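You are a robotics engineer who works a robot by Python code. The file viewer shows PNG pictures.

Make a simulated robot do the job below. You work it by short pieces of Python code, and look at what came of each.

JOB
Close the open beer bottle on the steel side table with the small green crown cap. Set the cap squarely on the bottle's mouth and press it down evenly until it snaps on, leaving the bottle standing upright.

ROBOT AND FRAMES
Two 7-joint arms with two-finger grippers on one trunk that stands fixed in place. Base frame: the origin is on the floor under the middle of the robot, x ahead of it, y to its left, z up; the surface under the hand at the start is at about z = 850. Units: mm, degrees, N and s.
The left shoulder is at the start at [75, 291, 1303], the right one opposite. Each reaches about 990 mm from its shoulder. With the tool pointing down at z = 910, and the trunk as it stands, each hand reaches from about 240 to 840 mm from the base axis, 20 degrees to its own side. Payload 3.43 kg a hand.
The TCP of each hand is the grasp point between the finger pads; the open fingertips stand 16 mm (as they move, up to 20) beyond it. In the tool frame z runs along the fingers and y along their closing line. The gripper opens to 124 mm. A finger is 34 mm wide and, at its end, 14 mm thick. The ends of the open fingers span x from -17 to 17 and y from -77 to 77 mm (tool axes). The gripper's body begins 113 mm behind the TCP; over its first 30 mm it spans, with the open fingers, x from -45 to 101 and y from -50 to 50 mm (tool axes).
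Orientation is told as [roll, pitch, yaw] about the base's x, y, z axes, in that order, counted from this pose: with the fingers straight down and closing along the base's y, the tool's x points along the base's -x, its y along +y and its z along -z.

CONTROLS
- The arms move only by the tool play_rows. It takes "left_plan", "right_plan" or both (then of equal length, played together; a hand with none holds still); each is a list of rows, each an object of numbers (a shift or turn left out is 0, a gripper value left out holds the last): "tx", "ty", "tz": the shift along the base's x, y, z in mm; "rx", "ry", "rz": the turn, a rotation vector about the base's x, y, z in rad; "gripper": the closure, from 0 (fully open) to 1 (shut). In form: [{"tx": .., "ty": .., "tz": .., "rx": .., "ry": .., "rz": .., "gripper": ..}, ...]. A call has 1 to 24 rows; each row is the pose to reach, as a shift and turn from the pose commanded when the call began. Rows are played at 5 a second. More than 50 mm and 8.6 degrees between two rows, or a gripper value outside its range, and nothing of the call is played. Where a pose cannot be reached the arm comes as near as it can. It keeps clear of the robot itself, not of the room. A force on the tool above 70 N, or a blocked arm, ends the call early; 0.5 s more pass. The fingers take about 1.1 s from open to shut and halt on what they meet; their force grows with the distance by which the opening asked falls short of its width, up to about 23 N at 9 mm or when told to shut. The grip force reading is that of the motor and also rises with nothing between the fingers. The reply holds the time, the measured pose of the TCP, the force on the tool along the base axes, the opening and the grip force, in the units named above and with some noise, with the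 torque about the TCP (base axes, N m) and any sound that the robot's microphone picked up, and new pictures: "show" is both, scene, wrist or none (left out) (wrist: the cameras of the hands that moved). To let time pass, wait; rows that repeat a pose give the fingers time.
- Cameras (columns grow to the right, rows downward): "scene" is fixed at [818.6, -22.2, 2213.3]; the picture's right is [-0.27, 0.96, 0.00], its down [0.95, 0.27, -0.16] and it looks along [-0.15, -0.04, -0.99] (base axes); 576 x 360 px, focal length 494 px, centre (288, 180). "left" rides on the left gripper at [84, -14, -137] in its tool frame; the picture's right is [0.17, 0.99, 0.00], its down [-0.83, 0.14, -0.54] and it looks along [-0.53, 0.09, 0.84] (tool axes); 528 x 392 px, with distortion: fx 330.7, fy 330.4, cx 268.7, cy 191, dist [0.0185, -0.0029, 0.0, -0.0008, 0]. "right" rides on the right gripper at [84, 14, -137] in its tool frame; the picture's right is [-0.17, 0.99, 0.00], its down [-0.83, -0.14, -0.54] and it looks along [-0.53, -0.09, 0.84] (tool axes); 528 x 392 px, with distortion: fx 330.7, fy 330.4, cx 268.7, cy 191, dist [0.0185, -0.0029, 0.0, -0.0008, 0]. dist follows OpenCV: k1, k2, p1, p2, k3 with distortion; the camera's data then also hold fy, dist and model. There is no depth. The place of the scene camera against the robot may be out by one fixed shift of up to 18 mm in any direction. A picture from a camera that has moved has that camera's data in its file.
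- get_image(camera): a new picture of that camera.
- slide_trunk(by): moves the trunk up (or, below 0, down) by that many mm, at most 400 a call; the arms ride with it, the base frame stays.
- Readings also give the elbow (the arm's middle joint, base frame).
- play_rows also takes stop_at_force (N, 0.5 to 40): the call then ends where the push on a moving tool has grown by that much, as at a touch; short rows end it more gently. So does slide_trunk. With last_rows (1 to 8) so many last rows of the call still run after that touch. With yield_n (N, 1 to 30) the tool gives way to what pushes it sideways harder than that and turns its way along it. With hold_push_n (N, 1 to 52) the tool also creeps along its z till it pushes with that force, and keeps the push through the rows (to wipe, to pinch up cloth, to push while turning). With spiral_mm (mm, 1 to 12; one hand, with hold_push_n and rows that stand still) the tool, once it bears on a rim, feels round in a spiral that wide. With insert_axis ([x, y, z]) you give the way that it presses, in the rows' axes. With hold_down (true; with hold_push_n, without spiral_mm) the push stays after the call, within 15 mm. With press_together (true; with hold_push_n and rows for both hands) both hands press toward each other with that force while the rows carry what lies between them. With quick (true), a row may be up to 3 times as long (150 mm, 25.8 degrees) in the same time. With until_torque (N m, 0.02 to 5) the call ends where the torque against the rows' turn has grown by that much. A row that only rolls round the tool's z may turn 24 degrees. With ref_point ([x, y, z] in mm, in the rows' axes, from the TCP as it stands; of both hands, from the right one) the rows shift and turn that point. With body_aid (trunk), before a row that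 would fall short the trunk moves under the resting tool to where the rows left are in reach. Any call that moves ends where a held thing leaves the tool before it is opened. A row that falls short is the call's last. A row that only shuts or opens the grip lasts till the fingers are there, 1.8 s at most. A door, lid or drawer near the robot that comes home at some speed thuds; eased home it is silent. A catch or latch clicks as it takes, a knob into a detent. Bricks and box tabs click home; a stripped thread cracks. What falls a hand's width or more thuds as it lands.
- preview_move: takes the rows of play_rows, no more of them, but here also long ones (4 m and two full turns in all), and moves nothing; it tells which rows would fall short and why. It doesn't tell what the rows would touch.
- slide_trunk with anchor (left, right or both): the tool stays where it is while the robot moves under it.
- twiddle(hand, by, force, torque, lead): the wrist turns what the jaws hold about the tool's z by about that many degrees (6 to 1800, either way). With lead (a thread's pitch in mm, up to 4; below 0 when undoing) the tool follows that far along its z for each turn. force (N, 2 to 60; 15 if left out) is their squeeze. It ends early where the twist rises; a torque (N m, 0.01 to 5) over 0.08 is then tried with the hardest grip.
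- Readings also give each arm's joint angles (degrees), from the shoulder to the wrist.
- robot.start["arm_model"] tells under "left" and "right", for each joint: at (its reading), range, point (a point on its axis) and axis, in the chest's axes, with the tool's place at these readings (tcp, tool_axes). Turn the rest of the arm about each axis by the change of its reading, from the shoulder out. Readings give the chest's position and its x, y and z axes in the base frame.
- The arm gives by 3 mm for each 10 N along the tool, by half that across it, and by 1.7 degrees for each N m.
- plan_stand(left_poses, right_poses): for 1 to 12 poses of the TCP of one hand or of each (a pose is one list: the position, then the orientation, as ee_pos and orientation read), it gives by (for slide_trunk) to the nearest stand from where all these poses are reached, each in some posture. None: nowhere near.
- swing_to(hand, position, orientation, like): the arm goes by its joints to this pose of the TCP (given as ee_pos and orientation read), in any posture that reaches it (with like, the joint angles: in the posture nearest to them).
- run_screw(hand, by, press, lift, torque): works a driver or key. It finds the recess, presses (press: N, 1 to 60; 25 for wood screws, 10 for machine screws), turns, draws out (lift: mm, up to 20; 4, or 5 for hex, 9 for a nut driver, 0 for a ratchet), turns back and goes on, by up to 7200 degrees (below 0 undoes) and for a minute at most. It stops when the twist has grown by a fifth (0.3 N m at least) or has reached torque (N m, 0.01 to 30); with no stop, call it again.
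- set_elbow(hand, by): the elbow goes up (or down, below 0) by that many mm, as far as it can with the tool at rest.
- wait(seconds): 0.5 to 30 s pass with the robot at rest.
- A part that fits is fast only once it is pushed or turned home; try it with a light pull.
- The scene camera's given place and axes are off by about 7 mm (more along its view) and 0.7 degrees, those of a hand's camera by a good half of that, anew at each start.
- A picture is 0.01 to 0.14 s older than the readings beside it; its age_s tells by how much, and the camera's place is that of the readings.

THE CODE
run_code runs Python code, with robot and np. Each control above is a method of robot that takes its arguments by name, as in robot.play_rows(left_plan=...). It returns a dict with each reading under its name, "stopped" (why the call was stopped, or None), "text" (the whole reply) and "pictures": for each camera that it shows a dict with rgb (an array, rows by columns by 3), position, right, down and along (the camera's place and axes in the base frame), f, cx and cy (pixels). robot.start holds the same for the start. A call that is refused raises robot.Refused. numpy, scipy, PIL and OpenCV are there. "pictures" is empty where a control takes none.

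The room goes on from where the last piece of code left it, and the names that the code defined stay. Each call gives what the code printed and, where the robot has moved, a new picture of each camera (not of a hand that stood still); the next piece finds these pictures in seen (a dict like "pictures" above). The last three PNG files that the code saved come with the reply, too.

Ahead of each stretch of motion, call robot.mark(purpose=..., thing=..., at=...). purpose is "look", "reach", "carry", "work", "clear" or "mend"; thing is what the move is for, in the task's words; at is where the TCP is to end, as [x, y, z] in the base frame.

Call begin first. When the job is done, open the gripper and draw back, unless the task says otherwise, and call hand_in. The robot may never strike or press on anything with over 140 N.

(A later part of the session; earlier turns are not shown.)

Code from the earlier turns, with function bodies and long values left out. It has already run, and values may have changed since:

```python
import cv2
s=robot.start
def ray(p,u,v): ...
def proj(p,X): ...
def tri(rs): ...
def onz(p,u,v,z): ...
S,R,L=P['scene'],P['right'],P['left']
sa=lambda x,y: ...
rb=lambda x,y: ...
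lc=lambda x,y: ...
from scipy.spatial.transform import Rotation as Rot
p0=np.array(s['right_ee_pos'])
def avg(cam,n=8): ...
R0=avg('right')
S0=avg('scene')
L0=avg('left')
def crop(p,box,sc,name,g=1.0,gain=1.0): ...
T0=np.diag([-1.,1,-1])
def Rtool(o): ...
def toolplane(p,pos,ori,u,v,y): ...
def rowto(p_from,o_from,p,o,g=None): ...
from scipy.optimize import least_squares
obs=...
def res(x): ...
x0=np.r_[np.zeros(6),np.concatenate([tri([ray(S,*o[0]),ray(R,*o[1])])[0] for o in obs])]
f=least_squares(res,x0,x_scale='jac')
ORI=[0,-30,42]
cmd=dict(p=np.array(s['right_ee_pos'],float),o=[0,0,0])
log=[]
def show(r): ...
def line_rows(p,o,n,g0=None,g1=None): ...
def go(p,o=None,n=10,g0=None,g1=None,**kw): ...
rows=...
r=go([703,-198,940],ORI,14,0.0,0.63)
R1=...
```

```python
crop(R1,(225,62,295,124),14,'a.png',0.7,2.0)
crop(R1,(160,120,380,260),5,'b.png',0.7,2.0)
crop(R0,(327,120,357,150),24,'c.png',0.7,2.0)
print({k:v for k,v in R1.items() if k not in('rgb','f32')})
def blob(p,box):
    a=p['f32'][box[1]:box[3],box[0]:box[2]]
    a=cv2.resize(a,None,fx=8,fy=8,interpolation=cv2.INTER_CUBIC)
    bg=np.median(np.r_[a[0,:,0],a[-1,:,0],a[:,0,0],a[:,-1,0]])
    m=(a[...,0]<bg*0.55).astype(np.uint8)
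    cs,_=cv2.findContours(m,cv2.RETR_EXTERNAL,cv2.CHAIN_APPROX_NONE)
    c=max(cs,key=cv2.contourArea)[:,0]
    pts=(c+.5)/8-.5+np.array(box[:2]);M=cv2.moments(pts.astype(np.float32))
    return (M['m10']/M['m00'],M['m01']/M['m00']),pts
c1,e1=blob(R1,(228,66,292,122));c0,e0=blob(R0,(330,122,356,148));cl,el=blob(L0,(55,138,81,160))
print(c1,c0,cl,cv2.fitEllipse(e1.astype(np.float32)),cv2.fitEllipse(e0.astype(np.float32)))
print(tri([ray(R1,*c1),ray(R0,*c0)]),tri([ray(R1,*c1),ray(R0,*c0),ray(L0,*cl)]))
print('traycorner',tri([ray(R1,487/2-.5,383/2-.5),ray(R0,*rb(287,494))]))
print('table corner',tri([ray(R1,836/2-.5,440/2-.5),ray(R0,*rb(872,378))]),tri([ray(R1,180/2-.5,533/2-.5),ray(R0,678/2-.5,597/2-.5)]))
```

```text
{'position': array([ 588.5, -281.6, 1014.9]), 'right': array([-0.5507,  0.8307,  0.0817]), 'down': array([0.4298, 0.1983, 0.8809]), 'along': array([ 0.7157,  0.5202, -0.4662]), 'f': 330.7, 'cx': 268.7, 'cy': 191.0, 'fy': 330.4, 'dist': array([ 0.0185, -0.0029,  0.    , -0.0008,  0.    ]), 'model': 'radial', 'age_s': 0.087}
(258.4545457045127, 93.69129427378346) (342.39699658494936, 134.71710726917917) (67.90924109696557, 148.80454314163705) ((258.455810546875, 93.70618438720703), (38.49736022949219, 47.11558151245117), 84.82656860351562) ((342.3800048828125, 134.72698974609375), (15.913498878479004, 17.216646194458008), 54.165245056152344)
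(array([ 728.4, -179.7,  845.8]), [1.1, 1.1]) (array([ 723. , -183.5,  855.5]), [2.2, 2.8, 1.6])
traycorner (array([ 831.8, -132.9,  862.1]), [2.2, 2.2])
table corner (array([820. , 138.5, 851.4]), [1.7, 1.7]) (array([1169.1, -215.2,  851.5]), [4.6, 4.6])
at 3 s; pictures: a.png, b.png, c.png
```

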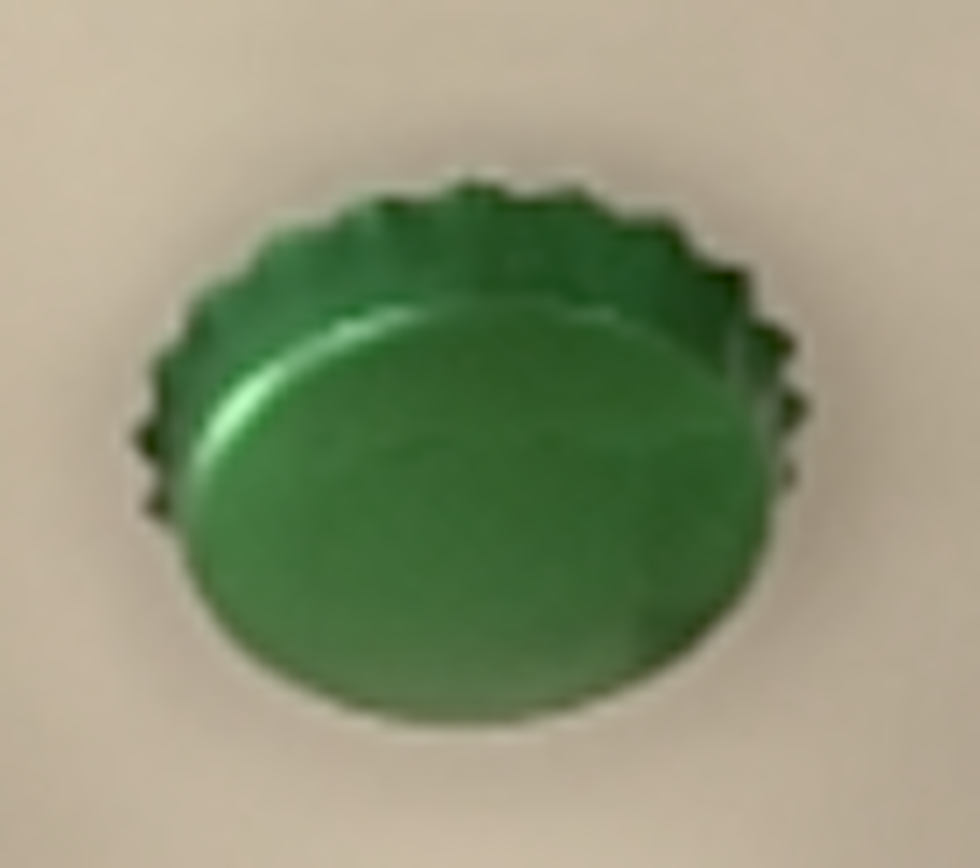

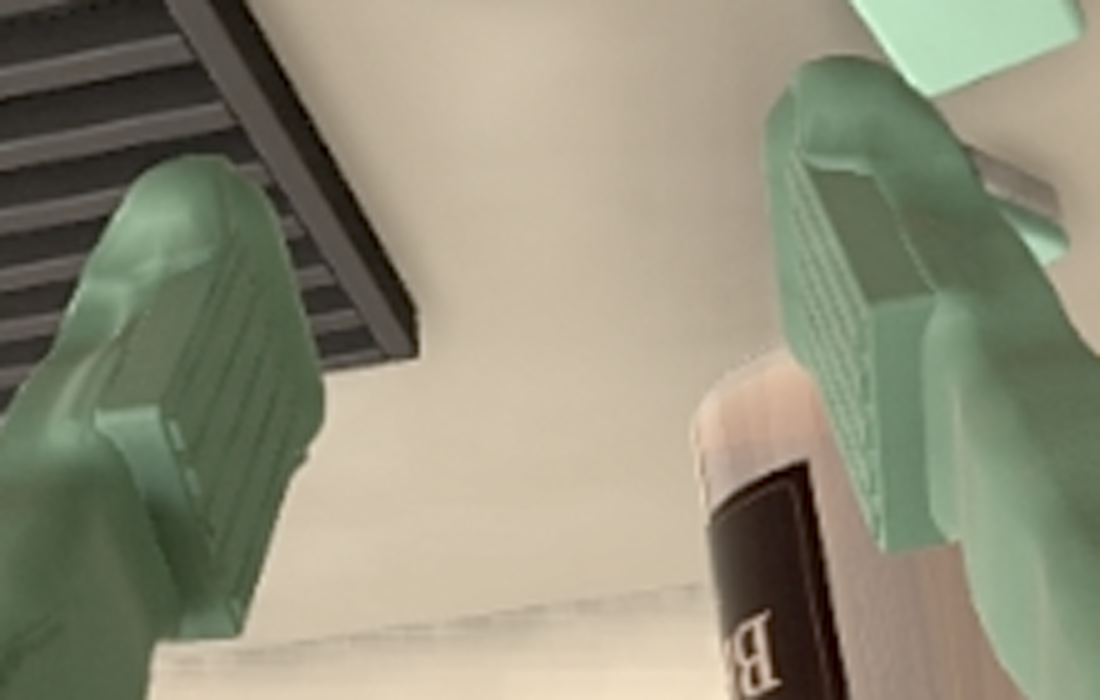

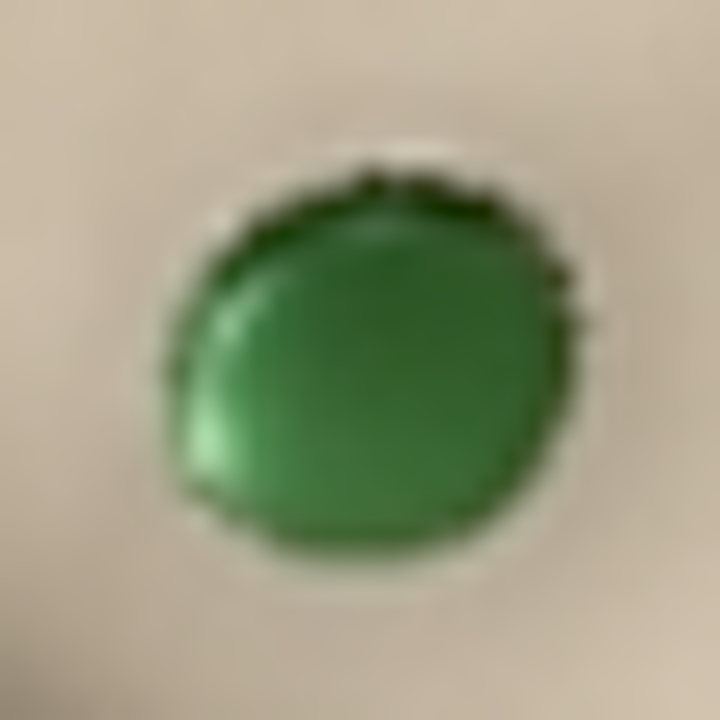

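```python
r1=log[-1]
def toolray(p,r,u,v):
    o,d=ray(p,u,v);M=Rtool(r['right_orientation']);return M.T@(o-np.array(r['right_ee_pos'])),M.T@d
f5=lambda x,y:(160+x/5-.5,120+y/5-.5)
for n,a,b in [('base near',(160,407),(873,305)),('base far',(240,635),(884,552)),('step near',(222,245),(800,155)),('tip near',(228,162),(797,74)),('tip near2',(275,205),(766,125)),('tip far',(325,410),(787,338))]:
    o,d=toolray(R1,r1,*f5(*a));_,e=toolray(R1,r1,*f5(*b))
    d=d/np.hypot(d[0],d[2]);e=e/np.hypot(e[0],e[2])
    for w in (44,47.2,50):
        t=w/(e[1]-d[1]);print(n,w,(o+t*d).round(1),(o+t*e).round(1),round(t,1))
print(o)
f14=lambda x,y:(225+x/14-.5,62+y/14-.5)
teeth=[(143,517),(131,440),(148,365),(195,296),(270,237),(365,197),(472,178),(578,187),(675,217),(750,270),(797,337),(810,408),(795,485)]
for z in (846,850,854):
    pts=np.array([onz(R1,*f14(*t),z) for t in teeth])
    f=least_squares(lambda x:np.hypot(pts[:,0]-x[0],pts[:,1]-x[1])-x[2],[722,-183,16]);print(z,f.x.round(2),np.abs(f.fun).max().round(2))
for h in (855,856,857,858): print(h,onz(R1,*f14(465,725),h),onz(R1,*f14(490,300),h))
print('tray',onz(R1,143,0,850),onz(R1,243,181,850),onz(R1,243,191,859),onz(R1,131,0,859))
print('blocks',onz(R1,324,101,850),onz(R1,357,85,850),onz(R1,329,55,850),onz(R1,333,65,861),onz(R1,325,111,861))
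```

```text
base near 44 [ 30.8 -20.3 -50.7] [ 30.8  23.7 -50.7] 99.9
base near 47.2 [ 26.9 -22.7 -44.6] [ 26.9  24.5 -44.6] 107.2
base near 50 [ 23.5 -24.8 -39.2] [ 23.5  25.2 -39.2] 113.6
base far 44 [ 11.1 -20.7 -50.1] [ 11.1  23.3 -50.1] 112.1
base far 47.2 [  5.8 -23.1 -43.9] [  5.8  24.1 -43.9] 120.3
base far 50 [  1.2 -25.3 -38.4] [  1.1  24.7 -38.5] 127.4
step near 44 [ 28.1 -21.5 -24.8] [ 28.2  22.5 -24.7] 123.8
step near 47.2 [ 24.  -24.  -16.8] [ 24.2  23.2 -16.7] 132.9
step near 50 [ 20.4 -26.2  -9.7] [20.6 23.8 -9.6] 140.7
tip near 44 [ 32.4 -20.7 -19.5] [ 32.3  23.3 -19.5] 126.8
tip near 47.2 [ 28.6 -23.1 -11.1] [ 28.6  24.1 -11.1] 136.0
tip near 50 [ 25.4 -25.3  -3.7] [25.3 24.7 -3.7] 144.1
tip near2 44 [ 20.5 -22.3  -3.6] [20.9 21.7 -3.5] 146.2
tip near2 47.2 [ 15.9 -24.9   6. ] [16.3 22.3  6.1] 156.8
tip near2 50 [ 11.9 -27.1  14.3] [12.3 22.9 14.5] 166.1
tip far 44 [ -0.4 -22.6  -5.9] [ 0.1 21.4 -5.6] 154.5
tip far 47.2 [ -6.6 -25.2   3.5] [-6.  22.   3.9] 165.7
tip far 50 [-11.9 -27.5  11.8] [-11.4  22.5  12.1] 175.6
[  83.98068458   13.03317987 -135.30351377]
846 [ 728.91 -180.67   17.  ] 0.21
850 [ 725.6  -183.04   16.6 ] 0.2
854 [ 722.3  -185.43   16.21] 0.18
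855 [ 738.2 -176.1  855. ] [ 713.4 -190.1  855. ]
856 [ 737.3 -176.7  856. ] [ 712.6 -190.7  856. ]
857 [ 736.4 -177.4  857. ] [ 711.9 -191.3  857. ]
858 [ 735.4 -178.   858. ] [ 711.1 -191.8  858. ]
tray [ 699.9 -266.2  850. ] [ 834.8 -133.1  850. ] [ 838.7 -131.3  859. ] [ 696.6 -271.6  859. ]
blocks [ 709.3 -137.5  850. ] [ 686.5 -127.6  850. ] [ 677.6 -161.9  850. ] [ 675.8 -162.8  861. ] [ 708.3 -139.7  861. ]
at 3 s; pictures: none, as the robot has not moved
```

```python
r=go([727,-181,889],ORI,6,0.63,0.675)
R2=avg('right');S2=avg('scene');L2=avg('left');r2=r
crop(R2,(150,90,400,270),4,'a.png',0.7,2.0)
crop(L2,(20,90,120,190),9,'b.png',0.8,1.3)
print({k:v for k,v in R2.items() if k in('position','along','down','right')})
```

```text
{'stopped': None, 'clock': 5.0, 'right_ee_pos': [726.1, -180.6, 887.7], 'right_orientation': [0.0, -29.9, 42.0], 'right_contact_force': [0.3, -0.2, 0.6], 'right_ft_torque': [-0.01, -0.01, -0.01], 'right_grip_width': 39.9, 'right_grasp_force': 0.0, 'right_joint angles': [120.4, 28.2, -124.2, 81.3, -29.0, 0.7, 104.6], 'chest position': [56.7, 0.7, 1314.1], 'left_ee_pos': [494.1, 137.7, 1258.0]}
{'position': array([ 614.1, -265.3,  965.3]), 'right': array([-0.5512,  0.8302,  0.0829]), 'down': array([0.4282, 0.1962, 0.8821]), 'along': array([ 0.7161,  0.5218, -0.4636])}
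at 5 s; pictures: scene, right, a.png, b.png
```

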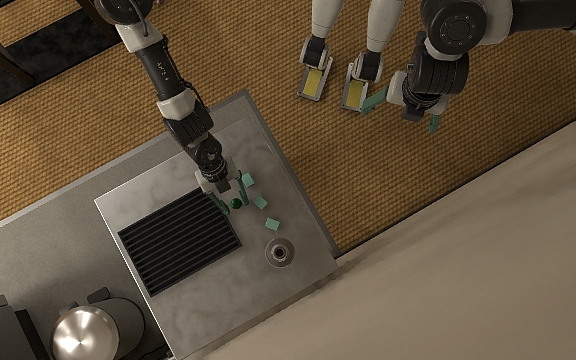

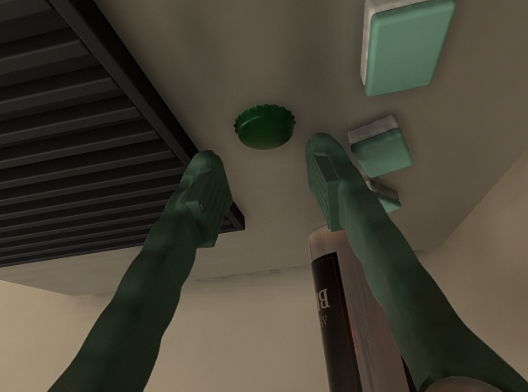

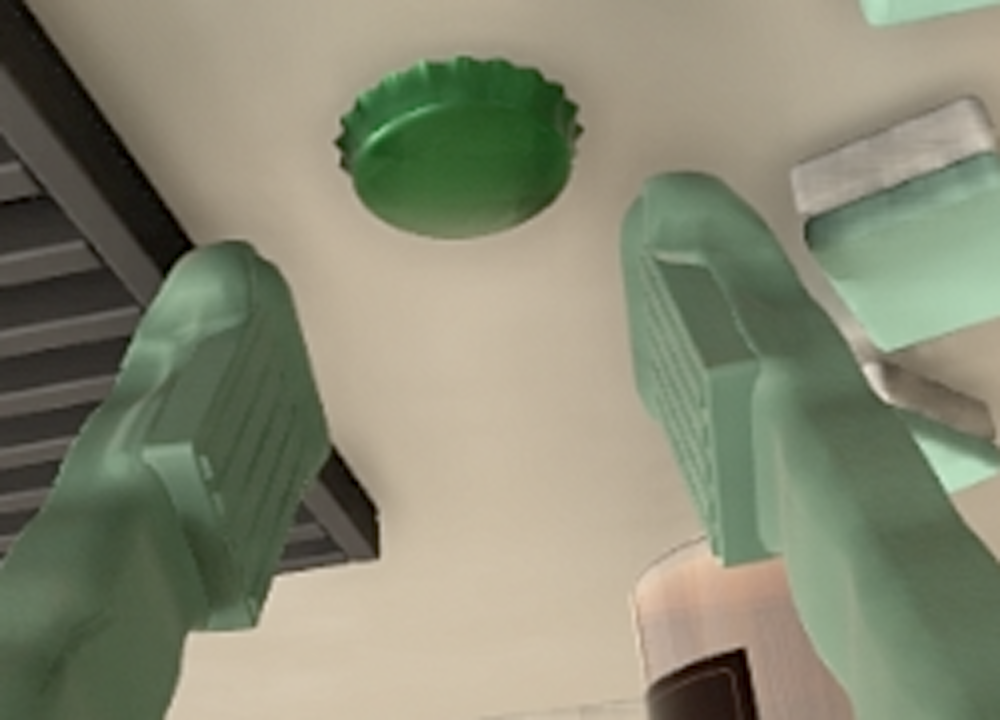

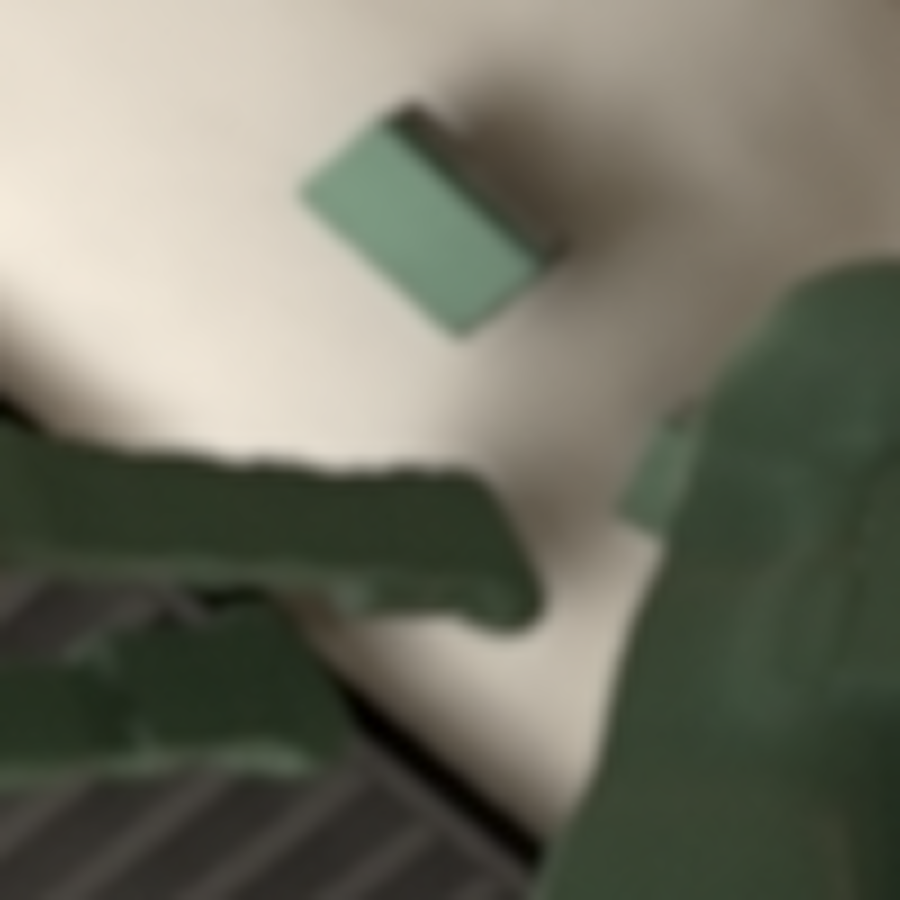

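```python
crop(R2,(225,95,305,160),12,'a.png',0.7,2.0)
crop(S2,(205,175,265,230),16,'b.png',0.7,1.6)
c2,e2=blob(R2,(230,98,301,153))
print(c2,tri([ray(R1,*c1),ray(R2,*c2)]))
f4=lambda x,y:(150+x/4-.5,90+y/4-.5)
teeth2=[(340,165),(333,143),(339,121),(358,96),(387,76),(424,61),(464,55),(503,58),(538,68),(564,86),(580,106),(584,128),(577,149)]
for z in (846,850,854):
    pts=np.array([onz(R2,*f4(*t),z) for t in teeth2])
    f=least_squares(lambda x:np.hypot(pts[:,0]-x[0],pts[:,1]-x[1])-x[2],[722,-183,16]);print(z,f.x.round(2),np.abs(f.fun).max().round(2))
for a,b in zip(teeth,teeth2): print(tri([ray(R1,*f14(*a)),ray(R2,*f4(*b))]))
print('tray',tri([ray(R1,*f5(418,357)),ray(R2,*f4(379,558))]),tri([ray(R1,*f5(415,310)),ray(R2,*f4(378,512))]))
```

```text
(264.76251298800656, 125.86179010209004) (array([ 708.5, -195.2,  870.8]), [0.0, 0.0])
846 [ 732.89 -177.39   17.46] 0.35
850 [ 728.91 -180.34   16.86] 0.33
854 [ 724.91 -183.3    16.27] 0.32
(array([ 721.7, -203.7,  867.5]), [0.3, 0.3])
(array([ 715.3, -208. ,  870.4]), [0.2, 0.2])
(array([ 708.8, -210.8,  873.3]), [0.2, 0.2])
(array([ 705.2, -210.5,  872.6]), [0.2, 0.2])
(array([ 700.4, -209.9,  873.4]), [0.2, 0.2])
(array([ 697. , -207.6,  873.2]), [0.1, 0.1])
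(array([ 693.7, -204.8,  873.8]), [0.0, 0.0])
(array([ 692.5, -200.8,  873.4]), [0.1, 0.1])
(array([ 692.7, -196.1,  872.4]), [0.2, 0.2])
(array([ 694.2, -191.3,  871.6]), [0.3, 0.3])
(array([ 697.9, -186. ,  869.3]), [0.3, 0.3])
(array([ 701.9, -182.3,  868.1]), [0.2, 0.2])
(array([ 708.7, -177.7,  864.6]), [0.1, 0.1])
tray (array([ 815.3, -145. ,  873.4]), [0.2, 0.2]) (array([ 812.7, -146.4,  865.3]), [0.4, 0.4])
at 5 s; pictures: a.png, b.png
```

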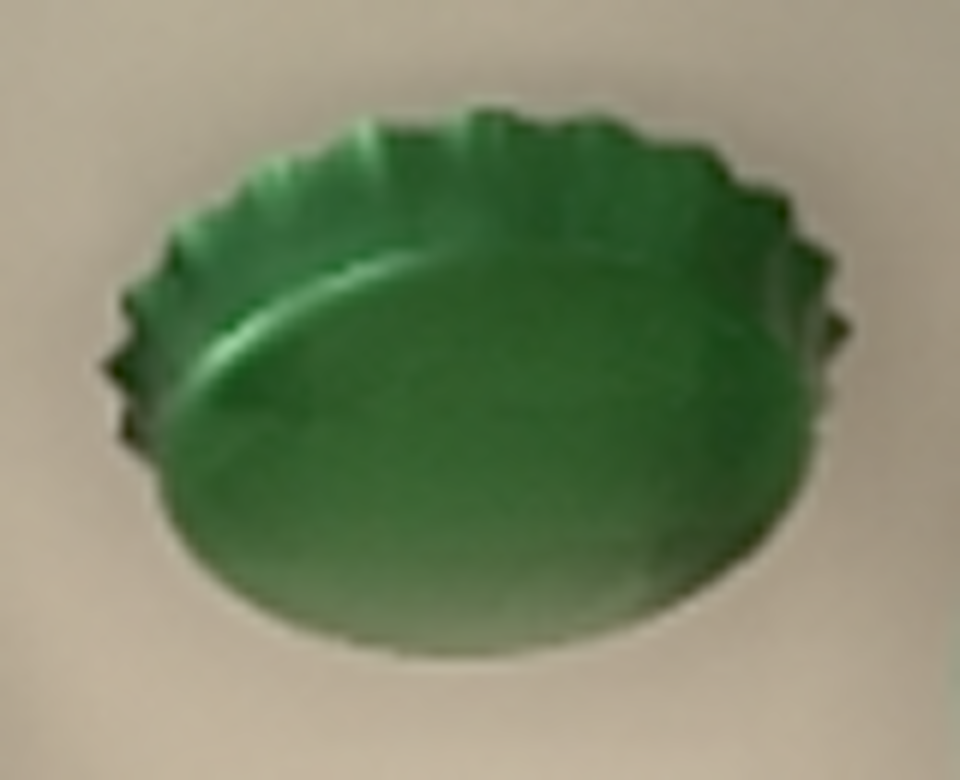

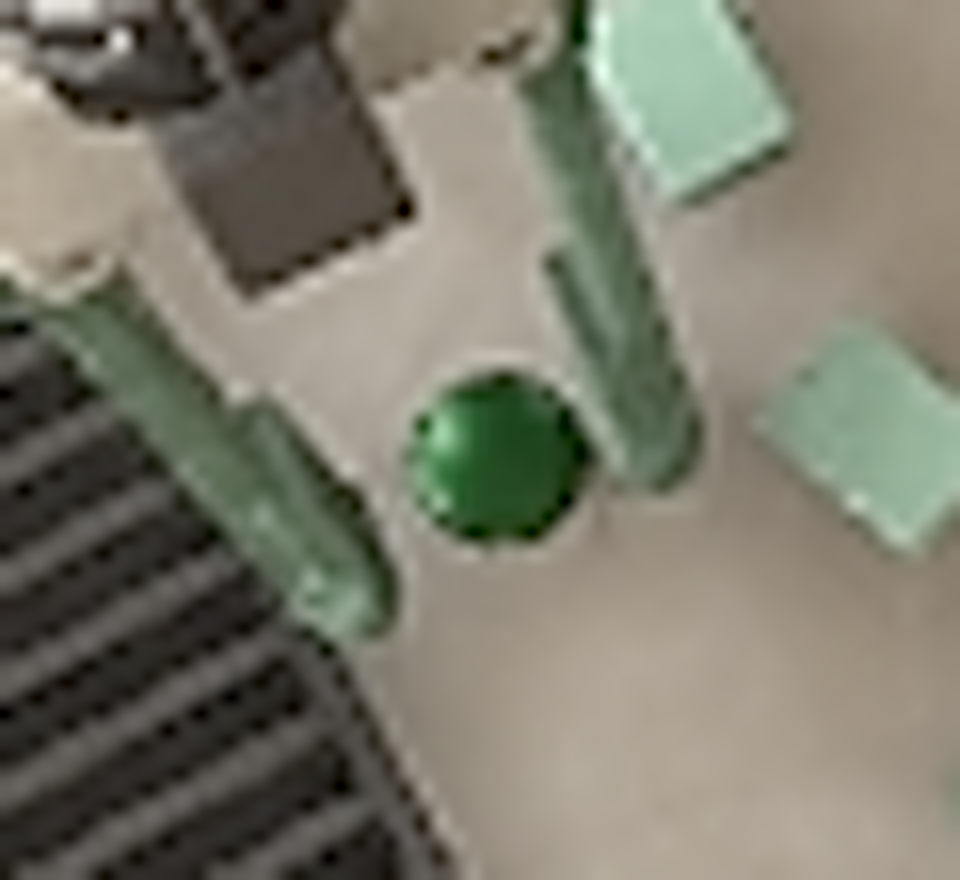

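```python
for i in range(4):
    r=robot.get_image(camera='right');p=r['pictures']['right'];p['f32']=p['rgb'].astype(np.float32)
    print(r['text'][:300],p['position'],p['along'],p['age_s'],blob(p,(230,98,301,153))[0])
p=seen['right'];p['f32']=p['rgb'].astype(np.float32);print(p['position'],p['along'],p['age_s'],blob(p,(230,98,301,153))[0])
f16=lambda x,y:(205+x/16-.5,175+y/16-.5)
fw=np.array([np.cos(np.radians(42)),np.sin(np.radians(42)),0]);lat=np.array([-fw[1],fw[0],0])
cc=onz(S2,*f16(502,457),853)
for n,t,z in [('tipR',(368,640),882),('tipL',(665,492),882),('padbaseR',(268,400),912),('padbaseL',(543,260),912)]:
    q=onz(S2,*f16(*t),z)-cc;print(n,round(q@fw,1),round(q@lat,1))
```

```text
taken [ 614.1 -265.3  965.3] [ 0.7161  0.5218 -0.4636] 0.1 (264.76189660078643, 125.88559097583568)
taken [ 614.1 -265.3  965.3] [ 0.7161  0.5218 -0.4636] 0.1 (264.758493294516, 125.86159581394317)
taken [ 614.1 -265.3  965.3] [ 0.7161  0.5218 -0.4636] 0.1 (264.7610317822046, 125.85207644725075)
taken [ 614.1 -265.3  965.3] [ 0.7161  0.5218 -0.4636] 0.1 (264.7650944948565, 125.86648572562534)
[ 614.1 -265.3  965.3] [ 0.7161  0.5218 -0.4636] 0.1 (264.7682605884584, 125.85957750886257)
tipR 22.4 -32.1
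tipL 21.7 23.5
padbaseR -17.0 -28.0
padbaseL -18.2 22.8
at 5 s; pictures: none, as the robot has not moved
```

```python
sh=2.0*lat-0.5*fw
dz=[-3,-6,-8,-9.5,-11,-12,-13,-14,-15,-16,-17,-18,-19,-20,-21,-22]
rows=[dict(tx=float(sh[0]*min(1,(i+1)/2)),ty=float(sh[1]*min(1,(i+1)/2)),tz=float(z)) for i,z in enumerate(dz)]
r=robot.play_rows(right_plan=rows,stop_at_force=2.5);show(r);print(r['text'])
R3=avg('right');S3=avg('scene');r3=r
crop(R3,(170,100,380,240),5,'a.png',0.7,2.0)
crop(S3,(205,175,265,230),16,'b.png',0.7,1.6)
print(R3['position'],R3['along'])
```

```text
{'stopped': "stopped in row 11 (right hand): the force on the tool changed by as much as was asked; the commanded pose now lies on the row's line, as far along as the tool got", 'clock': 7.7, 'right_ee_pos': [724.0, -178.9, 873.9], 'right_orientation': [0.0, -29.9, 42.0], 'right_contact_force': [0.0, -0.2, 0.7], 'right_ft_torque': [0.0, 0.01, -0.01], 'right_grip_width': 39.9, 'right_grasp_force': 0.1, 'right_joint angles': [118.7, 27.8, -124.1, 80.6, -28.2, -0.2, 104.0], 'chest position': [56.7, 0.7, 1314.1], 'left_ee_pos': [494.1, 137.7, 1257.9]}
clock: 7.7
left_ee_pos: [494.1, 137.7, 1257.9]
left_orientation: [0.0, 0.0, 0.0]
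left_contact_force: [0.3, 0.5, 0.4]
left_ft_torque: [0.03, -0.01, 0.02]
left_grip_width: 124.1
left_grasp_force: 0.1
left_joint angles: [162.0, 19.0, -104.7, 100.8, -83.6, 41.9, 168.6]
left_elbow: [342.9, 389.8, 1564.4]
right_ee_pos: [724.0, -178.9, 873.9]
right_orientation: [0.0, -29.9, 42.0]
right_contact_force: [0.0, -0.2, 0.7]
right_ft_torque: [0.0, 0.01, -0.01]
right_grip_width: 39.9
right_grasp_force: 0.1
right_joint angles: [118.7, 27.8, -124.1, 80.6, -28.2, -0.2, 104.0]
right_elbow: [425.6, -446.6, 1298.9]
right joints allow a turn about the tool's z of: [150.0, -290.0]
trunk travel left (down, up): [-459.0, 131.0]
chest position: [56.7, 0.7, 1314.1]
chest axes: [[0.8928, 0.0, -0.4504], [0.0, 1.0, 0.0], [0.4504, 0.0, 0.8928]]
stopped in row 11 (right hand): the force on the tool changed by as much as was asked; the commanded pose now lies on the row's line, as far along as the tool got
[ 609.8 -263.1  949.7] [ 0.7151  0.5241 -0.4625]
at 8 s; pictures: scene, right, a.png, b.png
```

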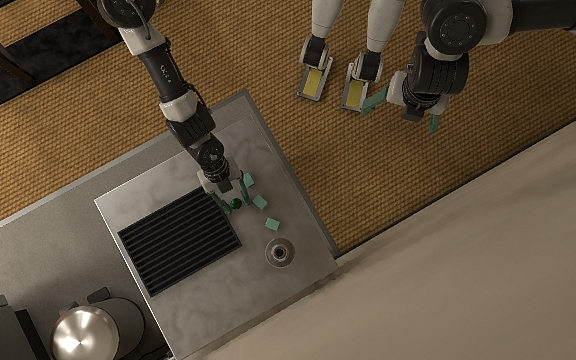

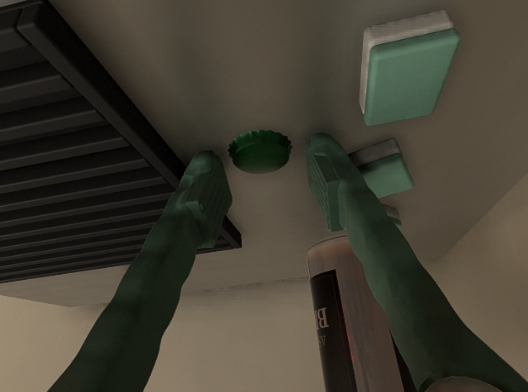

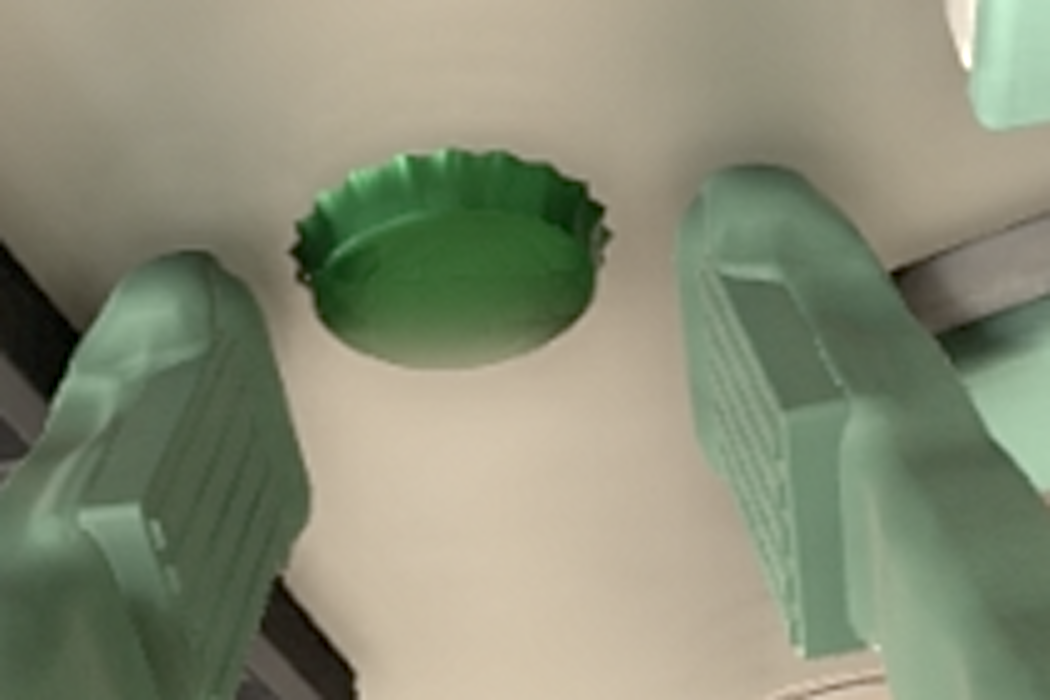

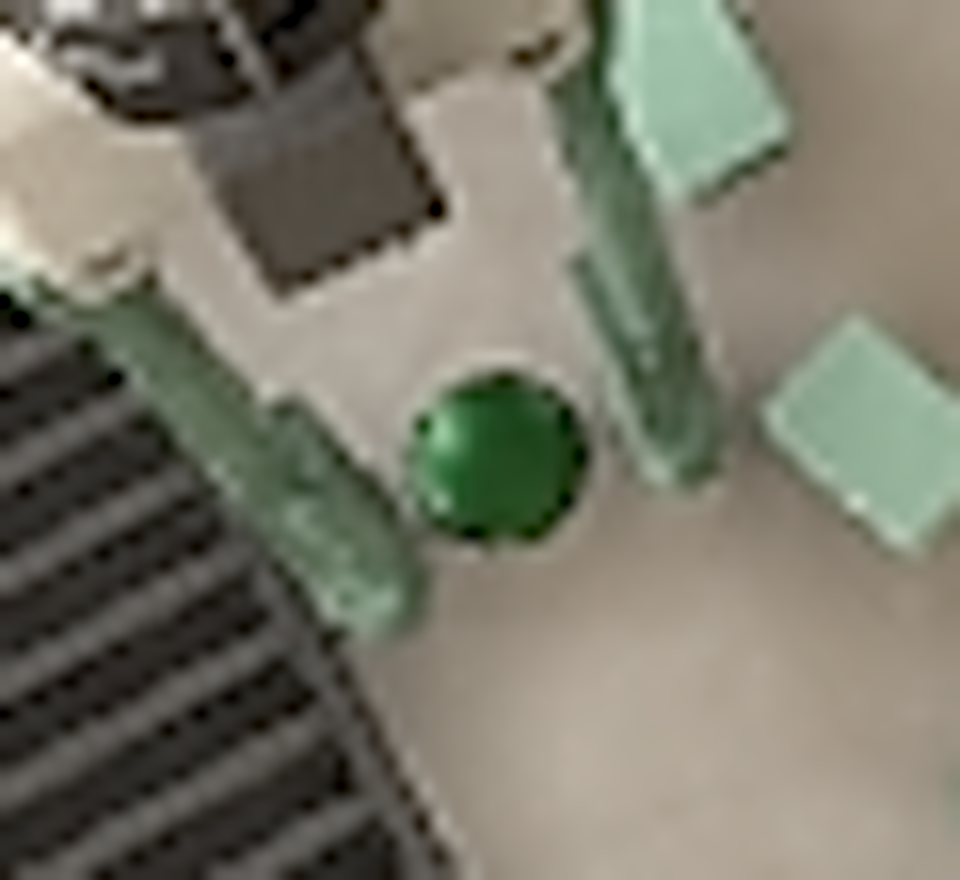

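```python
def here(r): cmd['p']=np.array(r['right_ee_pos'],float)
sh=3.3*fw-1.2*lat+np.array([0,0,0.5])
mk=lambda v,g=None:dict(tx=float(v[0]),ty=float(v[1]),tz=float(v[2]),**({} if g is None else dict(gripper=float(g))))
rows=[mk(sh*[.5,.5,1],0.675),mk(sh,0.705),mk(sh,0.74),mk(sh,0.775),mk(sh,0.81),mk(sh,0.85),mk(sh,0.88),mk(sh,0.88)]
r=robot.play_rows(right_plan=rows);show(r)
R4=avg('right');S4=avg('scene');r4=r
crop(R4,(190,105,350,225),6,'a.png',0.7,2.0)
crop(S4,(205,175,265,230),16,'b.png',0.7,1.6)
print(R4['position'],R4['along'])
```

```text
{'stopped': None, 'clock': 10.3, 'right_ee_pos': [728.1, -178.0, 875.7], 'right_orientation': [0.0, -29.8, 41.9], 'right_contact_force': [-0.3, -1.0, -0.7], 'right_ft_torque': [0.03, -0.03, 0.05], 'right_grip_width': 27.2, 'right_grasp_force': 22.8, 'right_joint angles': [118.6, 27.3, -123.9, 79.5, -28.4, 0.5, 103.9], 'chest position': [56.8, 0.7, 1314.1], 'left_ee_pos': [494.2, 137.7, 1258.0]}
[ 615.7 -263.2  952.6] [ 0.716   0.523  -0.4623]
at 10 s; pictures: scene, right, a.png, b.png
```

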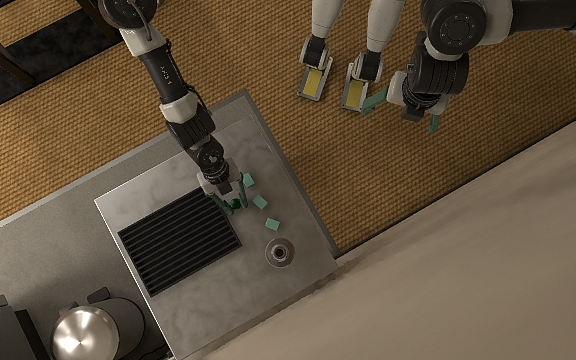

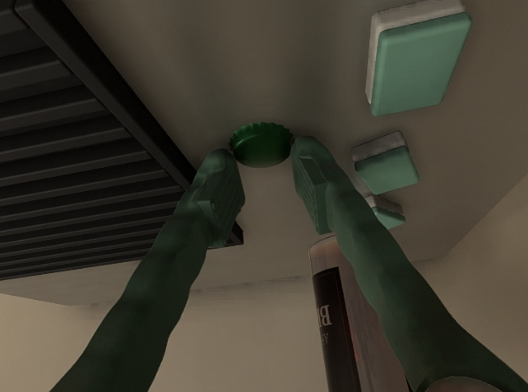

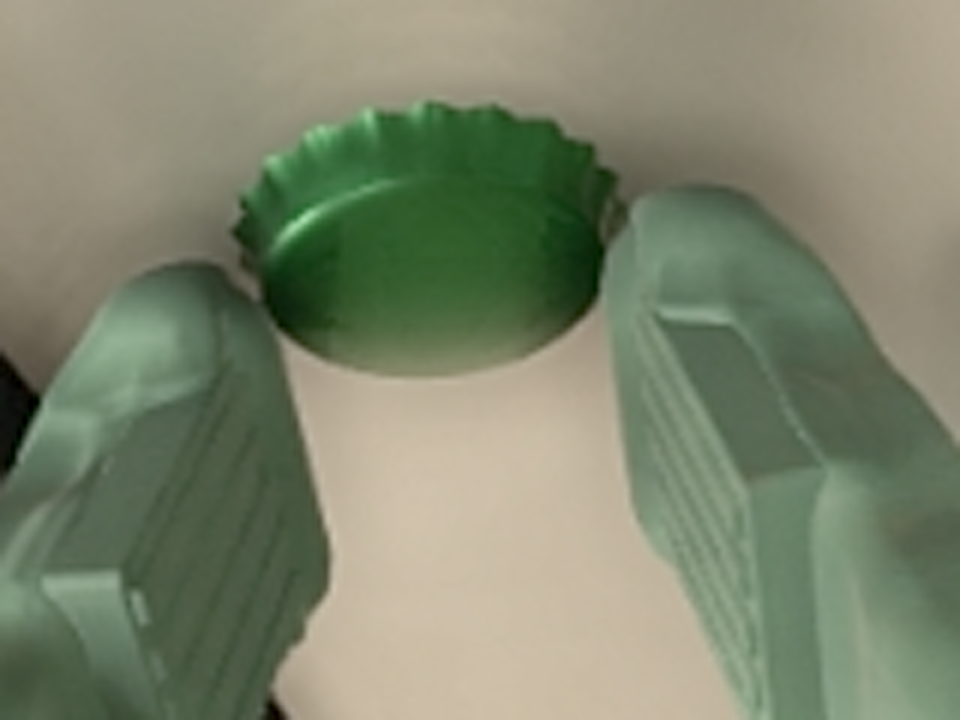

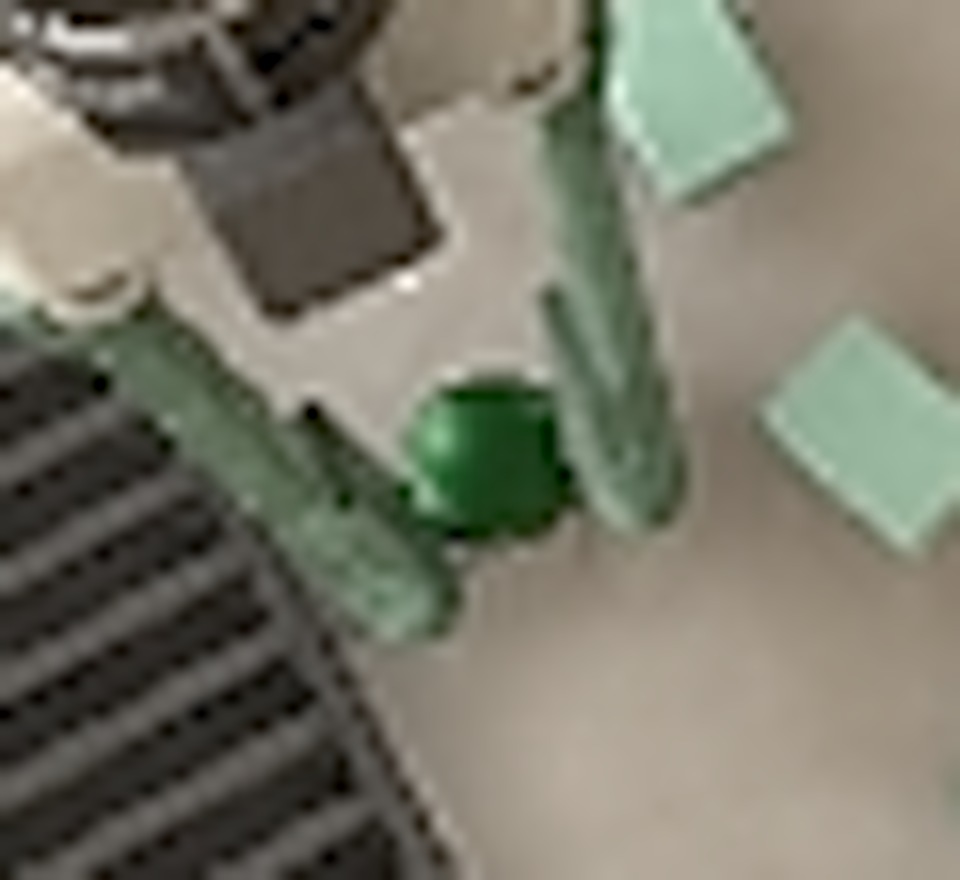

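```python
here(r4)
robot.mark(purpose='carry',thing='small green crown cap',at=[822,-24,1140])
A=cmd['p'].copy();B=np.array([822,-24,1152.])-62*fw
n=14;rows=[]
for i in range(1,n+1):
    t=i/n;a=t**3*(10-15*t+6*t*t)*0.5+0.5*t*t*(3-2*t)
    v=(B-A)*np.array([a**2,a**2,a]);rows.append(mk(v))
rows+= [rows[-1]]
print(robot.preview_move(right_plan=rows)['text'])
r=robot.play_rows(right_plan=rows);show(r);cmd['p']=B.copy()
R5=avg('right');S5=avg('scene');L5=avg('left');r5=r
crop(R5,(190,105,350,245),6,'a.png',0.7,2.0)
crop(S5,(235,205,305,275),14,'b.png',0.7,1.6)
crop(L5,(20,250,180,392),6,'c.png',0.7,1.6)
print(R5['position'],R5['along'])
```

```text
every row is in reach
{'stopped': None, 'clock': 13.6, 'right_ee_pos': [775.8, -68.5, 1150.7], 'right_orientation': [0.0, -29.8, 41.9], 'right_contact_force': [0.5, -0.4, -0.2], 'right_ft_torque': [0.0, 0.06, -0.01], 'right_grip_width': 27.2, 'right_grasp_force': 22.9, 'right_joint angles': [140.2, 12.9, -114.3, 68.1, -50.2, 19.1, 113.2], 'chest position': [56.8, 0.6, 1314.0], 'left_ee_pos': [494.1, 137.7, 1258.0]}
[ 663.2 -151.2 1226.5] [ 0.7147  0.5226 -0.4649]
at 14 s; pictures: scene, right, a.png, b.png, c.png
```

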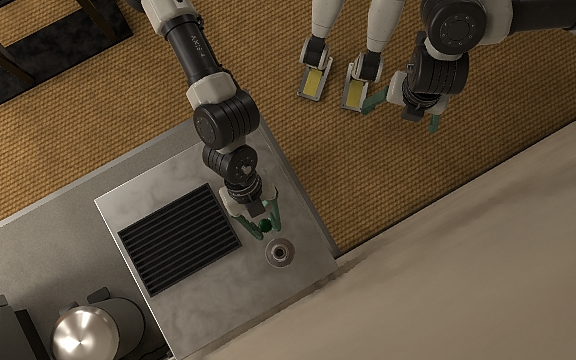

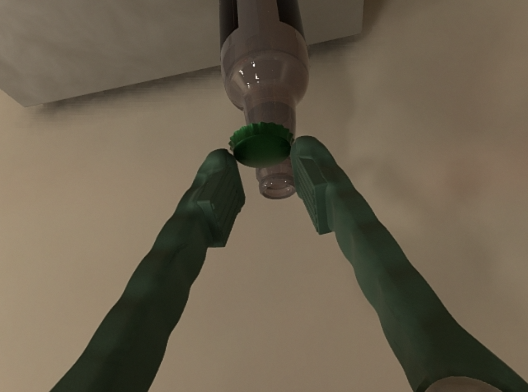

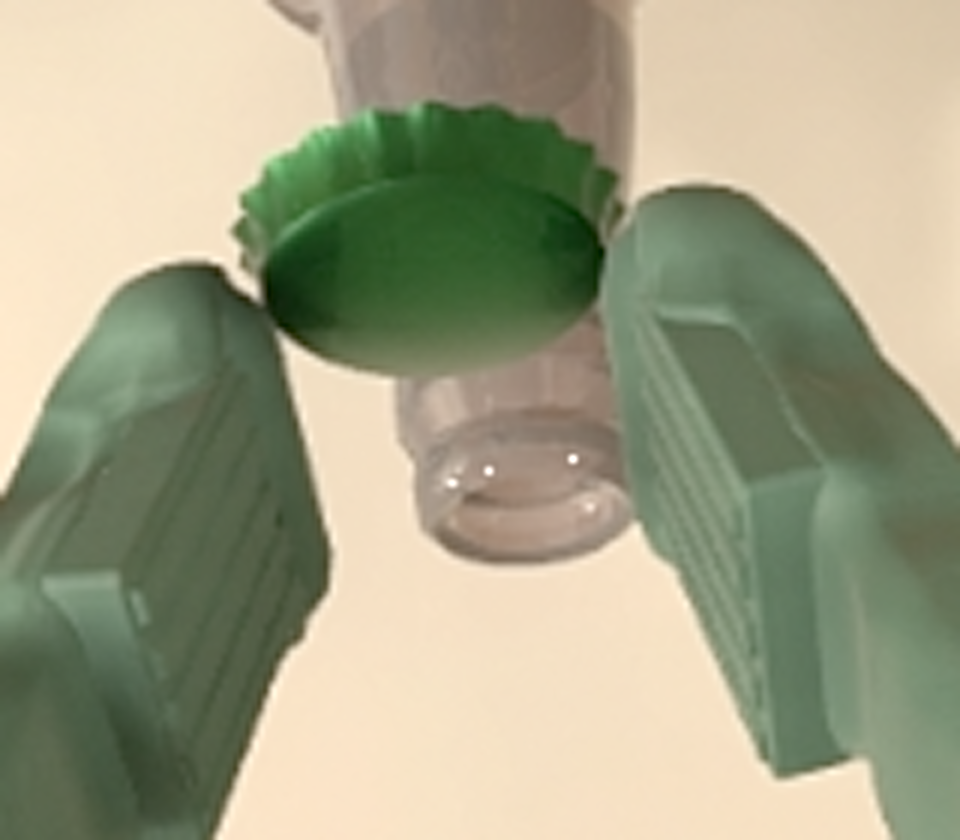

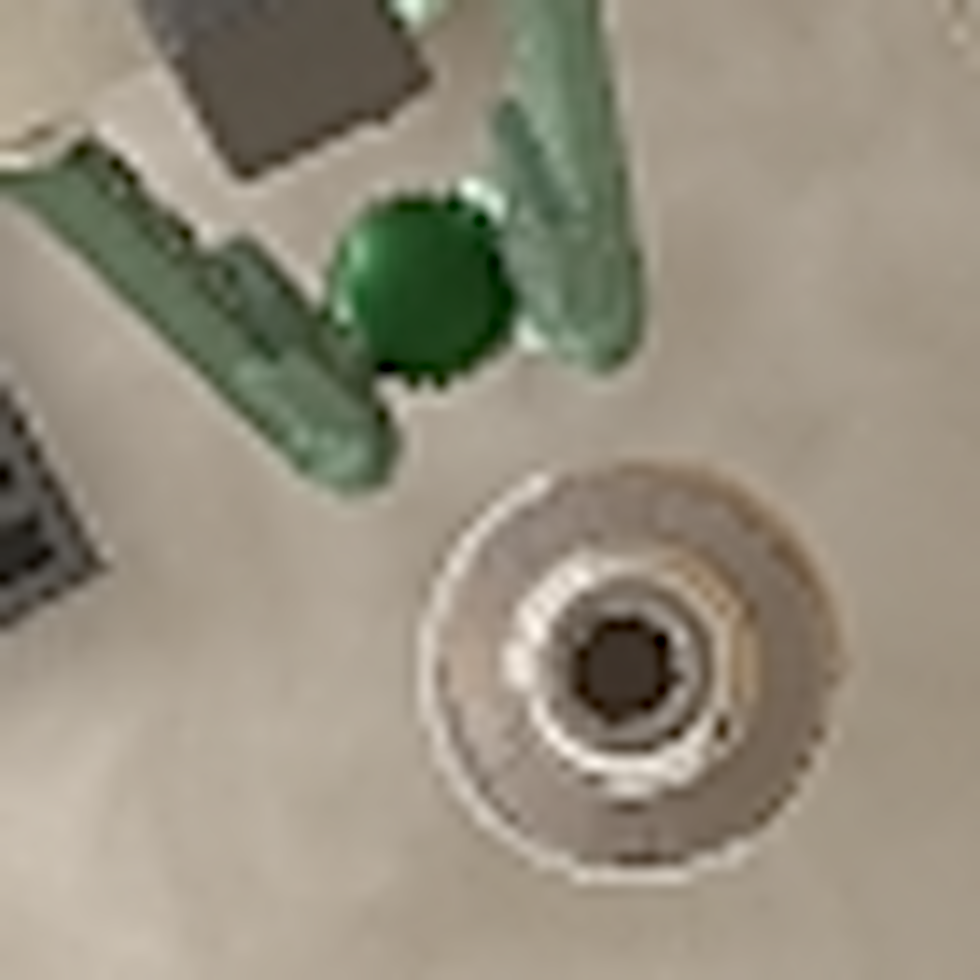

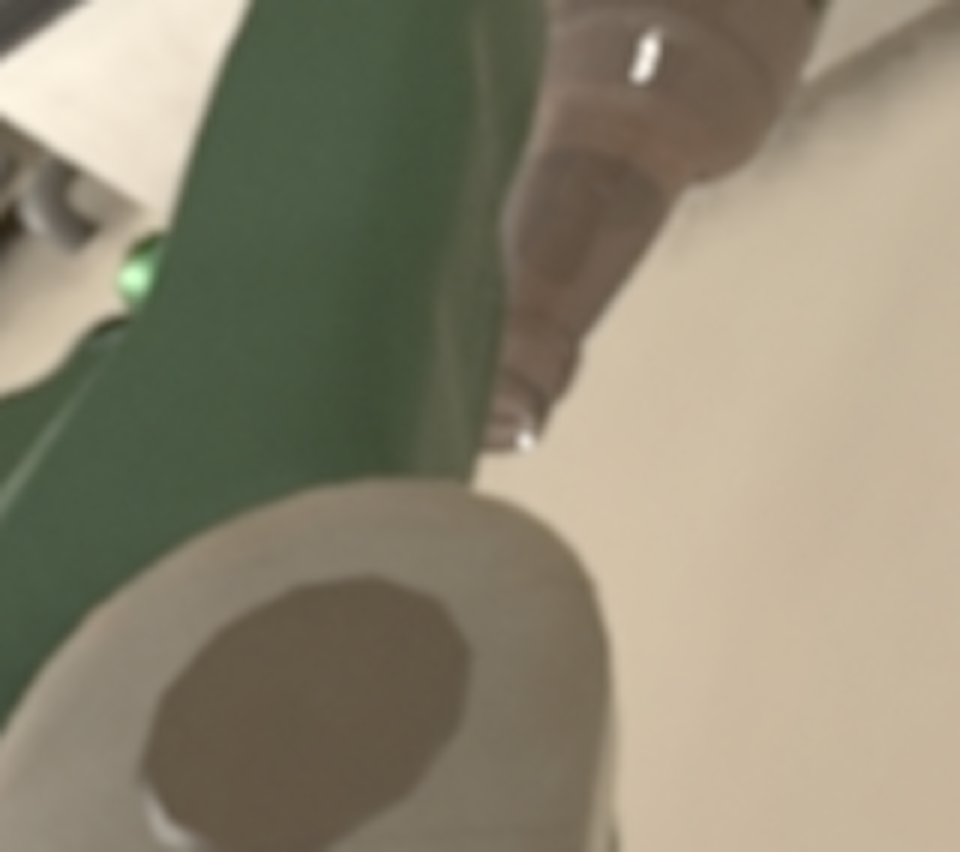

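```python
f6=lambda x,y:(190+x/6-.5,105+y/6-.5)
teeth5=[(240,261),(230,229),(240,194),(265,158),(309,127),(365,107),(428,100),(496,103),(554,120),(595,146),(618,176),(625,210)]
def capfit(p,uv,Rr=16.05):
    def rs(x):
        th=x[3]+np.arange(len(uv))*x[4]
        return (proj(p,np.c_[x[0]+Rr*np.cos(th),x[1]+Rr*np.sin(th),np.full(len(uv),x[2])])-uv).ravel()
    o,d=ray(p,*np.mean(uv,0));c=o+d*170
    f=least_squares(rs,[*c,np.radians(-30),-2*np.pi/21]);return f.x,np.sqrt(np.mean(f.fun**2))
x,e=capfit(R5,np.array([f6(*t) for t in teeth5]));print(x,360/np.degrees(x[4]),e);cap5=x[:3]
print('cap - tcp',cap5-r5['right_ee_pos'],(cap5-r5['right_ee_pos'])@fw,(cap5-r5['right_ee_pos'])@lat)
g14=lambda x,y:(235+x/14-.5,205+y/14-.5)
cs=onz(S5,*g14(424,287),cap5[2]);print(cs)
for zm in (1105,1110,1115,1120,1125):
    ms=onz(S5,*g14(625,668),zm);mh=onz(R5,*f6(531,510),zm)
    wl=onz(R5,*f6(415,497),zm-3);wr=onz(R5,*f6(645,485),zm-3)
    print(zm,'scene',((ms-cs)@fw).round(1),((ms-cs)@lat).round(1),'hand',((mh-cap5)@fw).round(1),((mh-cap5)@lat).round(1),mh,np.linalg.norm(wl-wr).round(1))
print(tri([ray(R5,*f6(531,510)),ray(R0,*rb(866,860))]))
crop(R5,(250,158,305,205),18,'a.png',0.9,2.0)
crop(S0,(262,235,298,271),26,'b.png',0.8,1.6)
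crop(R0,(485,245,528,290),20,'c.png',0.9,2.2)
```

```text
[ 7.70568992e+02 -7.46107572e+01  1.13017924e+03 -7.77122303e-01
 -3.02043491e-01] -20.802253648685358 0.2757990852021376
cap - tcp [ -5.23100773  -6.11075721 -20.52076024] -7.976290998272871 -1.040950226547337
[ 763.7  -90.6 1130.2]
1105 scene 66.3 2.2 hand 98.9 -1.1 [ 844.8   -9.3 1105. ] 30.6
1110 scene 66.4 2.3 hand 89.4 -0.4 [ 837.3  -15.1 1110. ] 29.3
1115 scene 66.5 2.3 hand 80.0 0.3 [ 829.8  -20.9 1115. ] 28.2
1120 scene 66.6 2.4 hand 70.4 0.9 [ 822.3  -26.8 1120. ] 27.0
1125 scene 66.6 2.4 hand 61.1 1.6 [ 814.9  -32.6 1125. ] 25.6
(array([ 840.3,  -11.8, 1107.4]), [0.8, 0.8])
at 14 s; pictures: a.png, b.png, c.png
```

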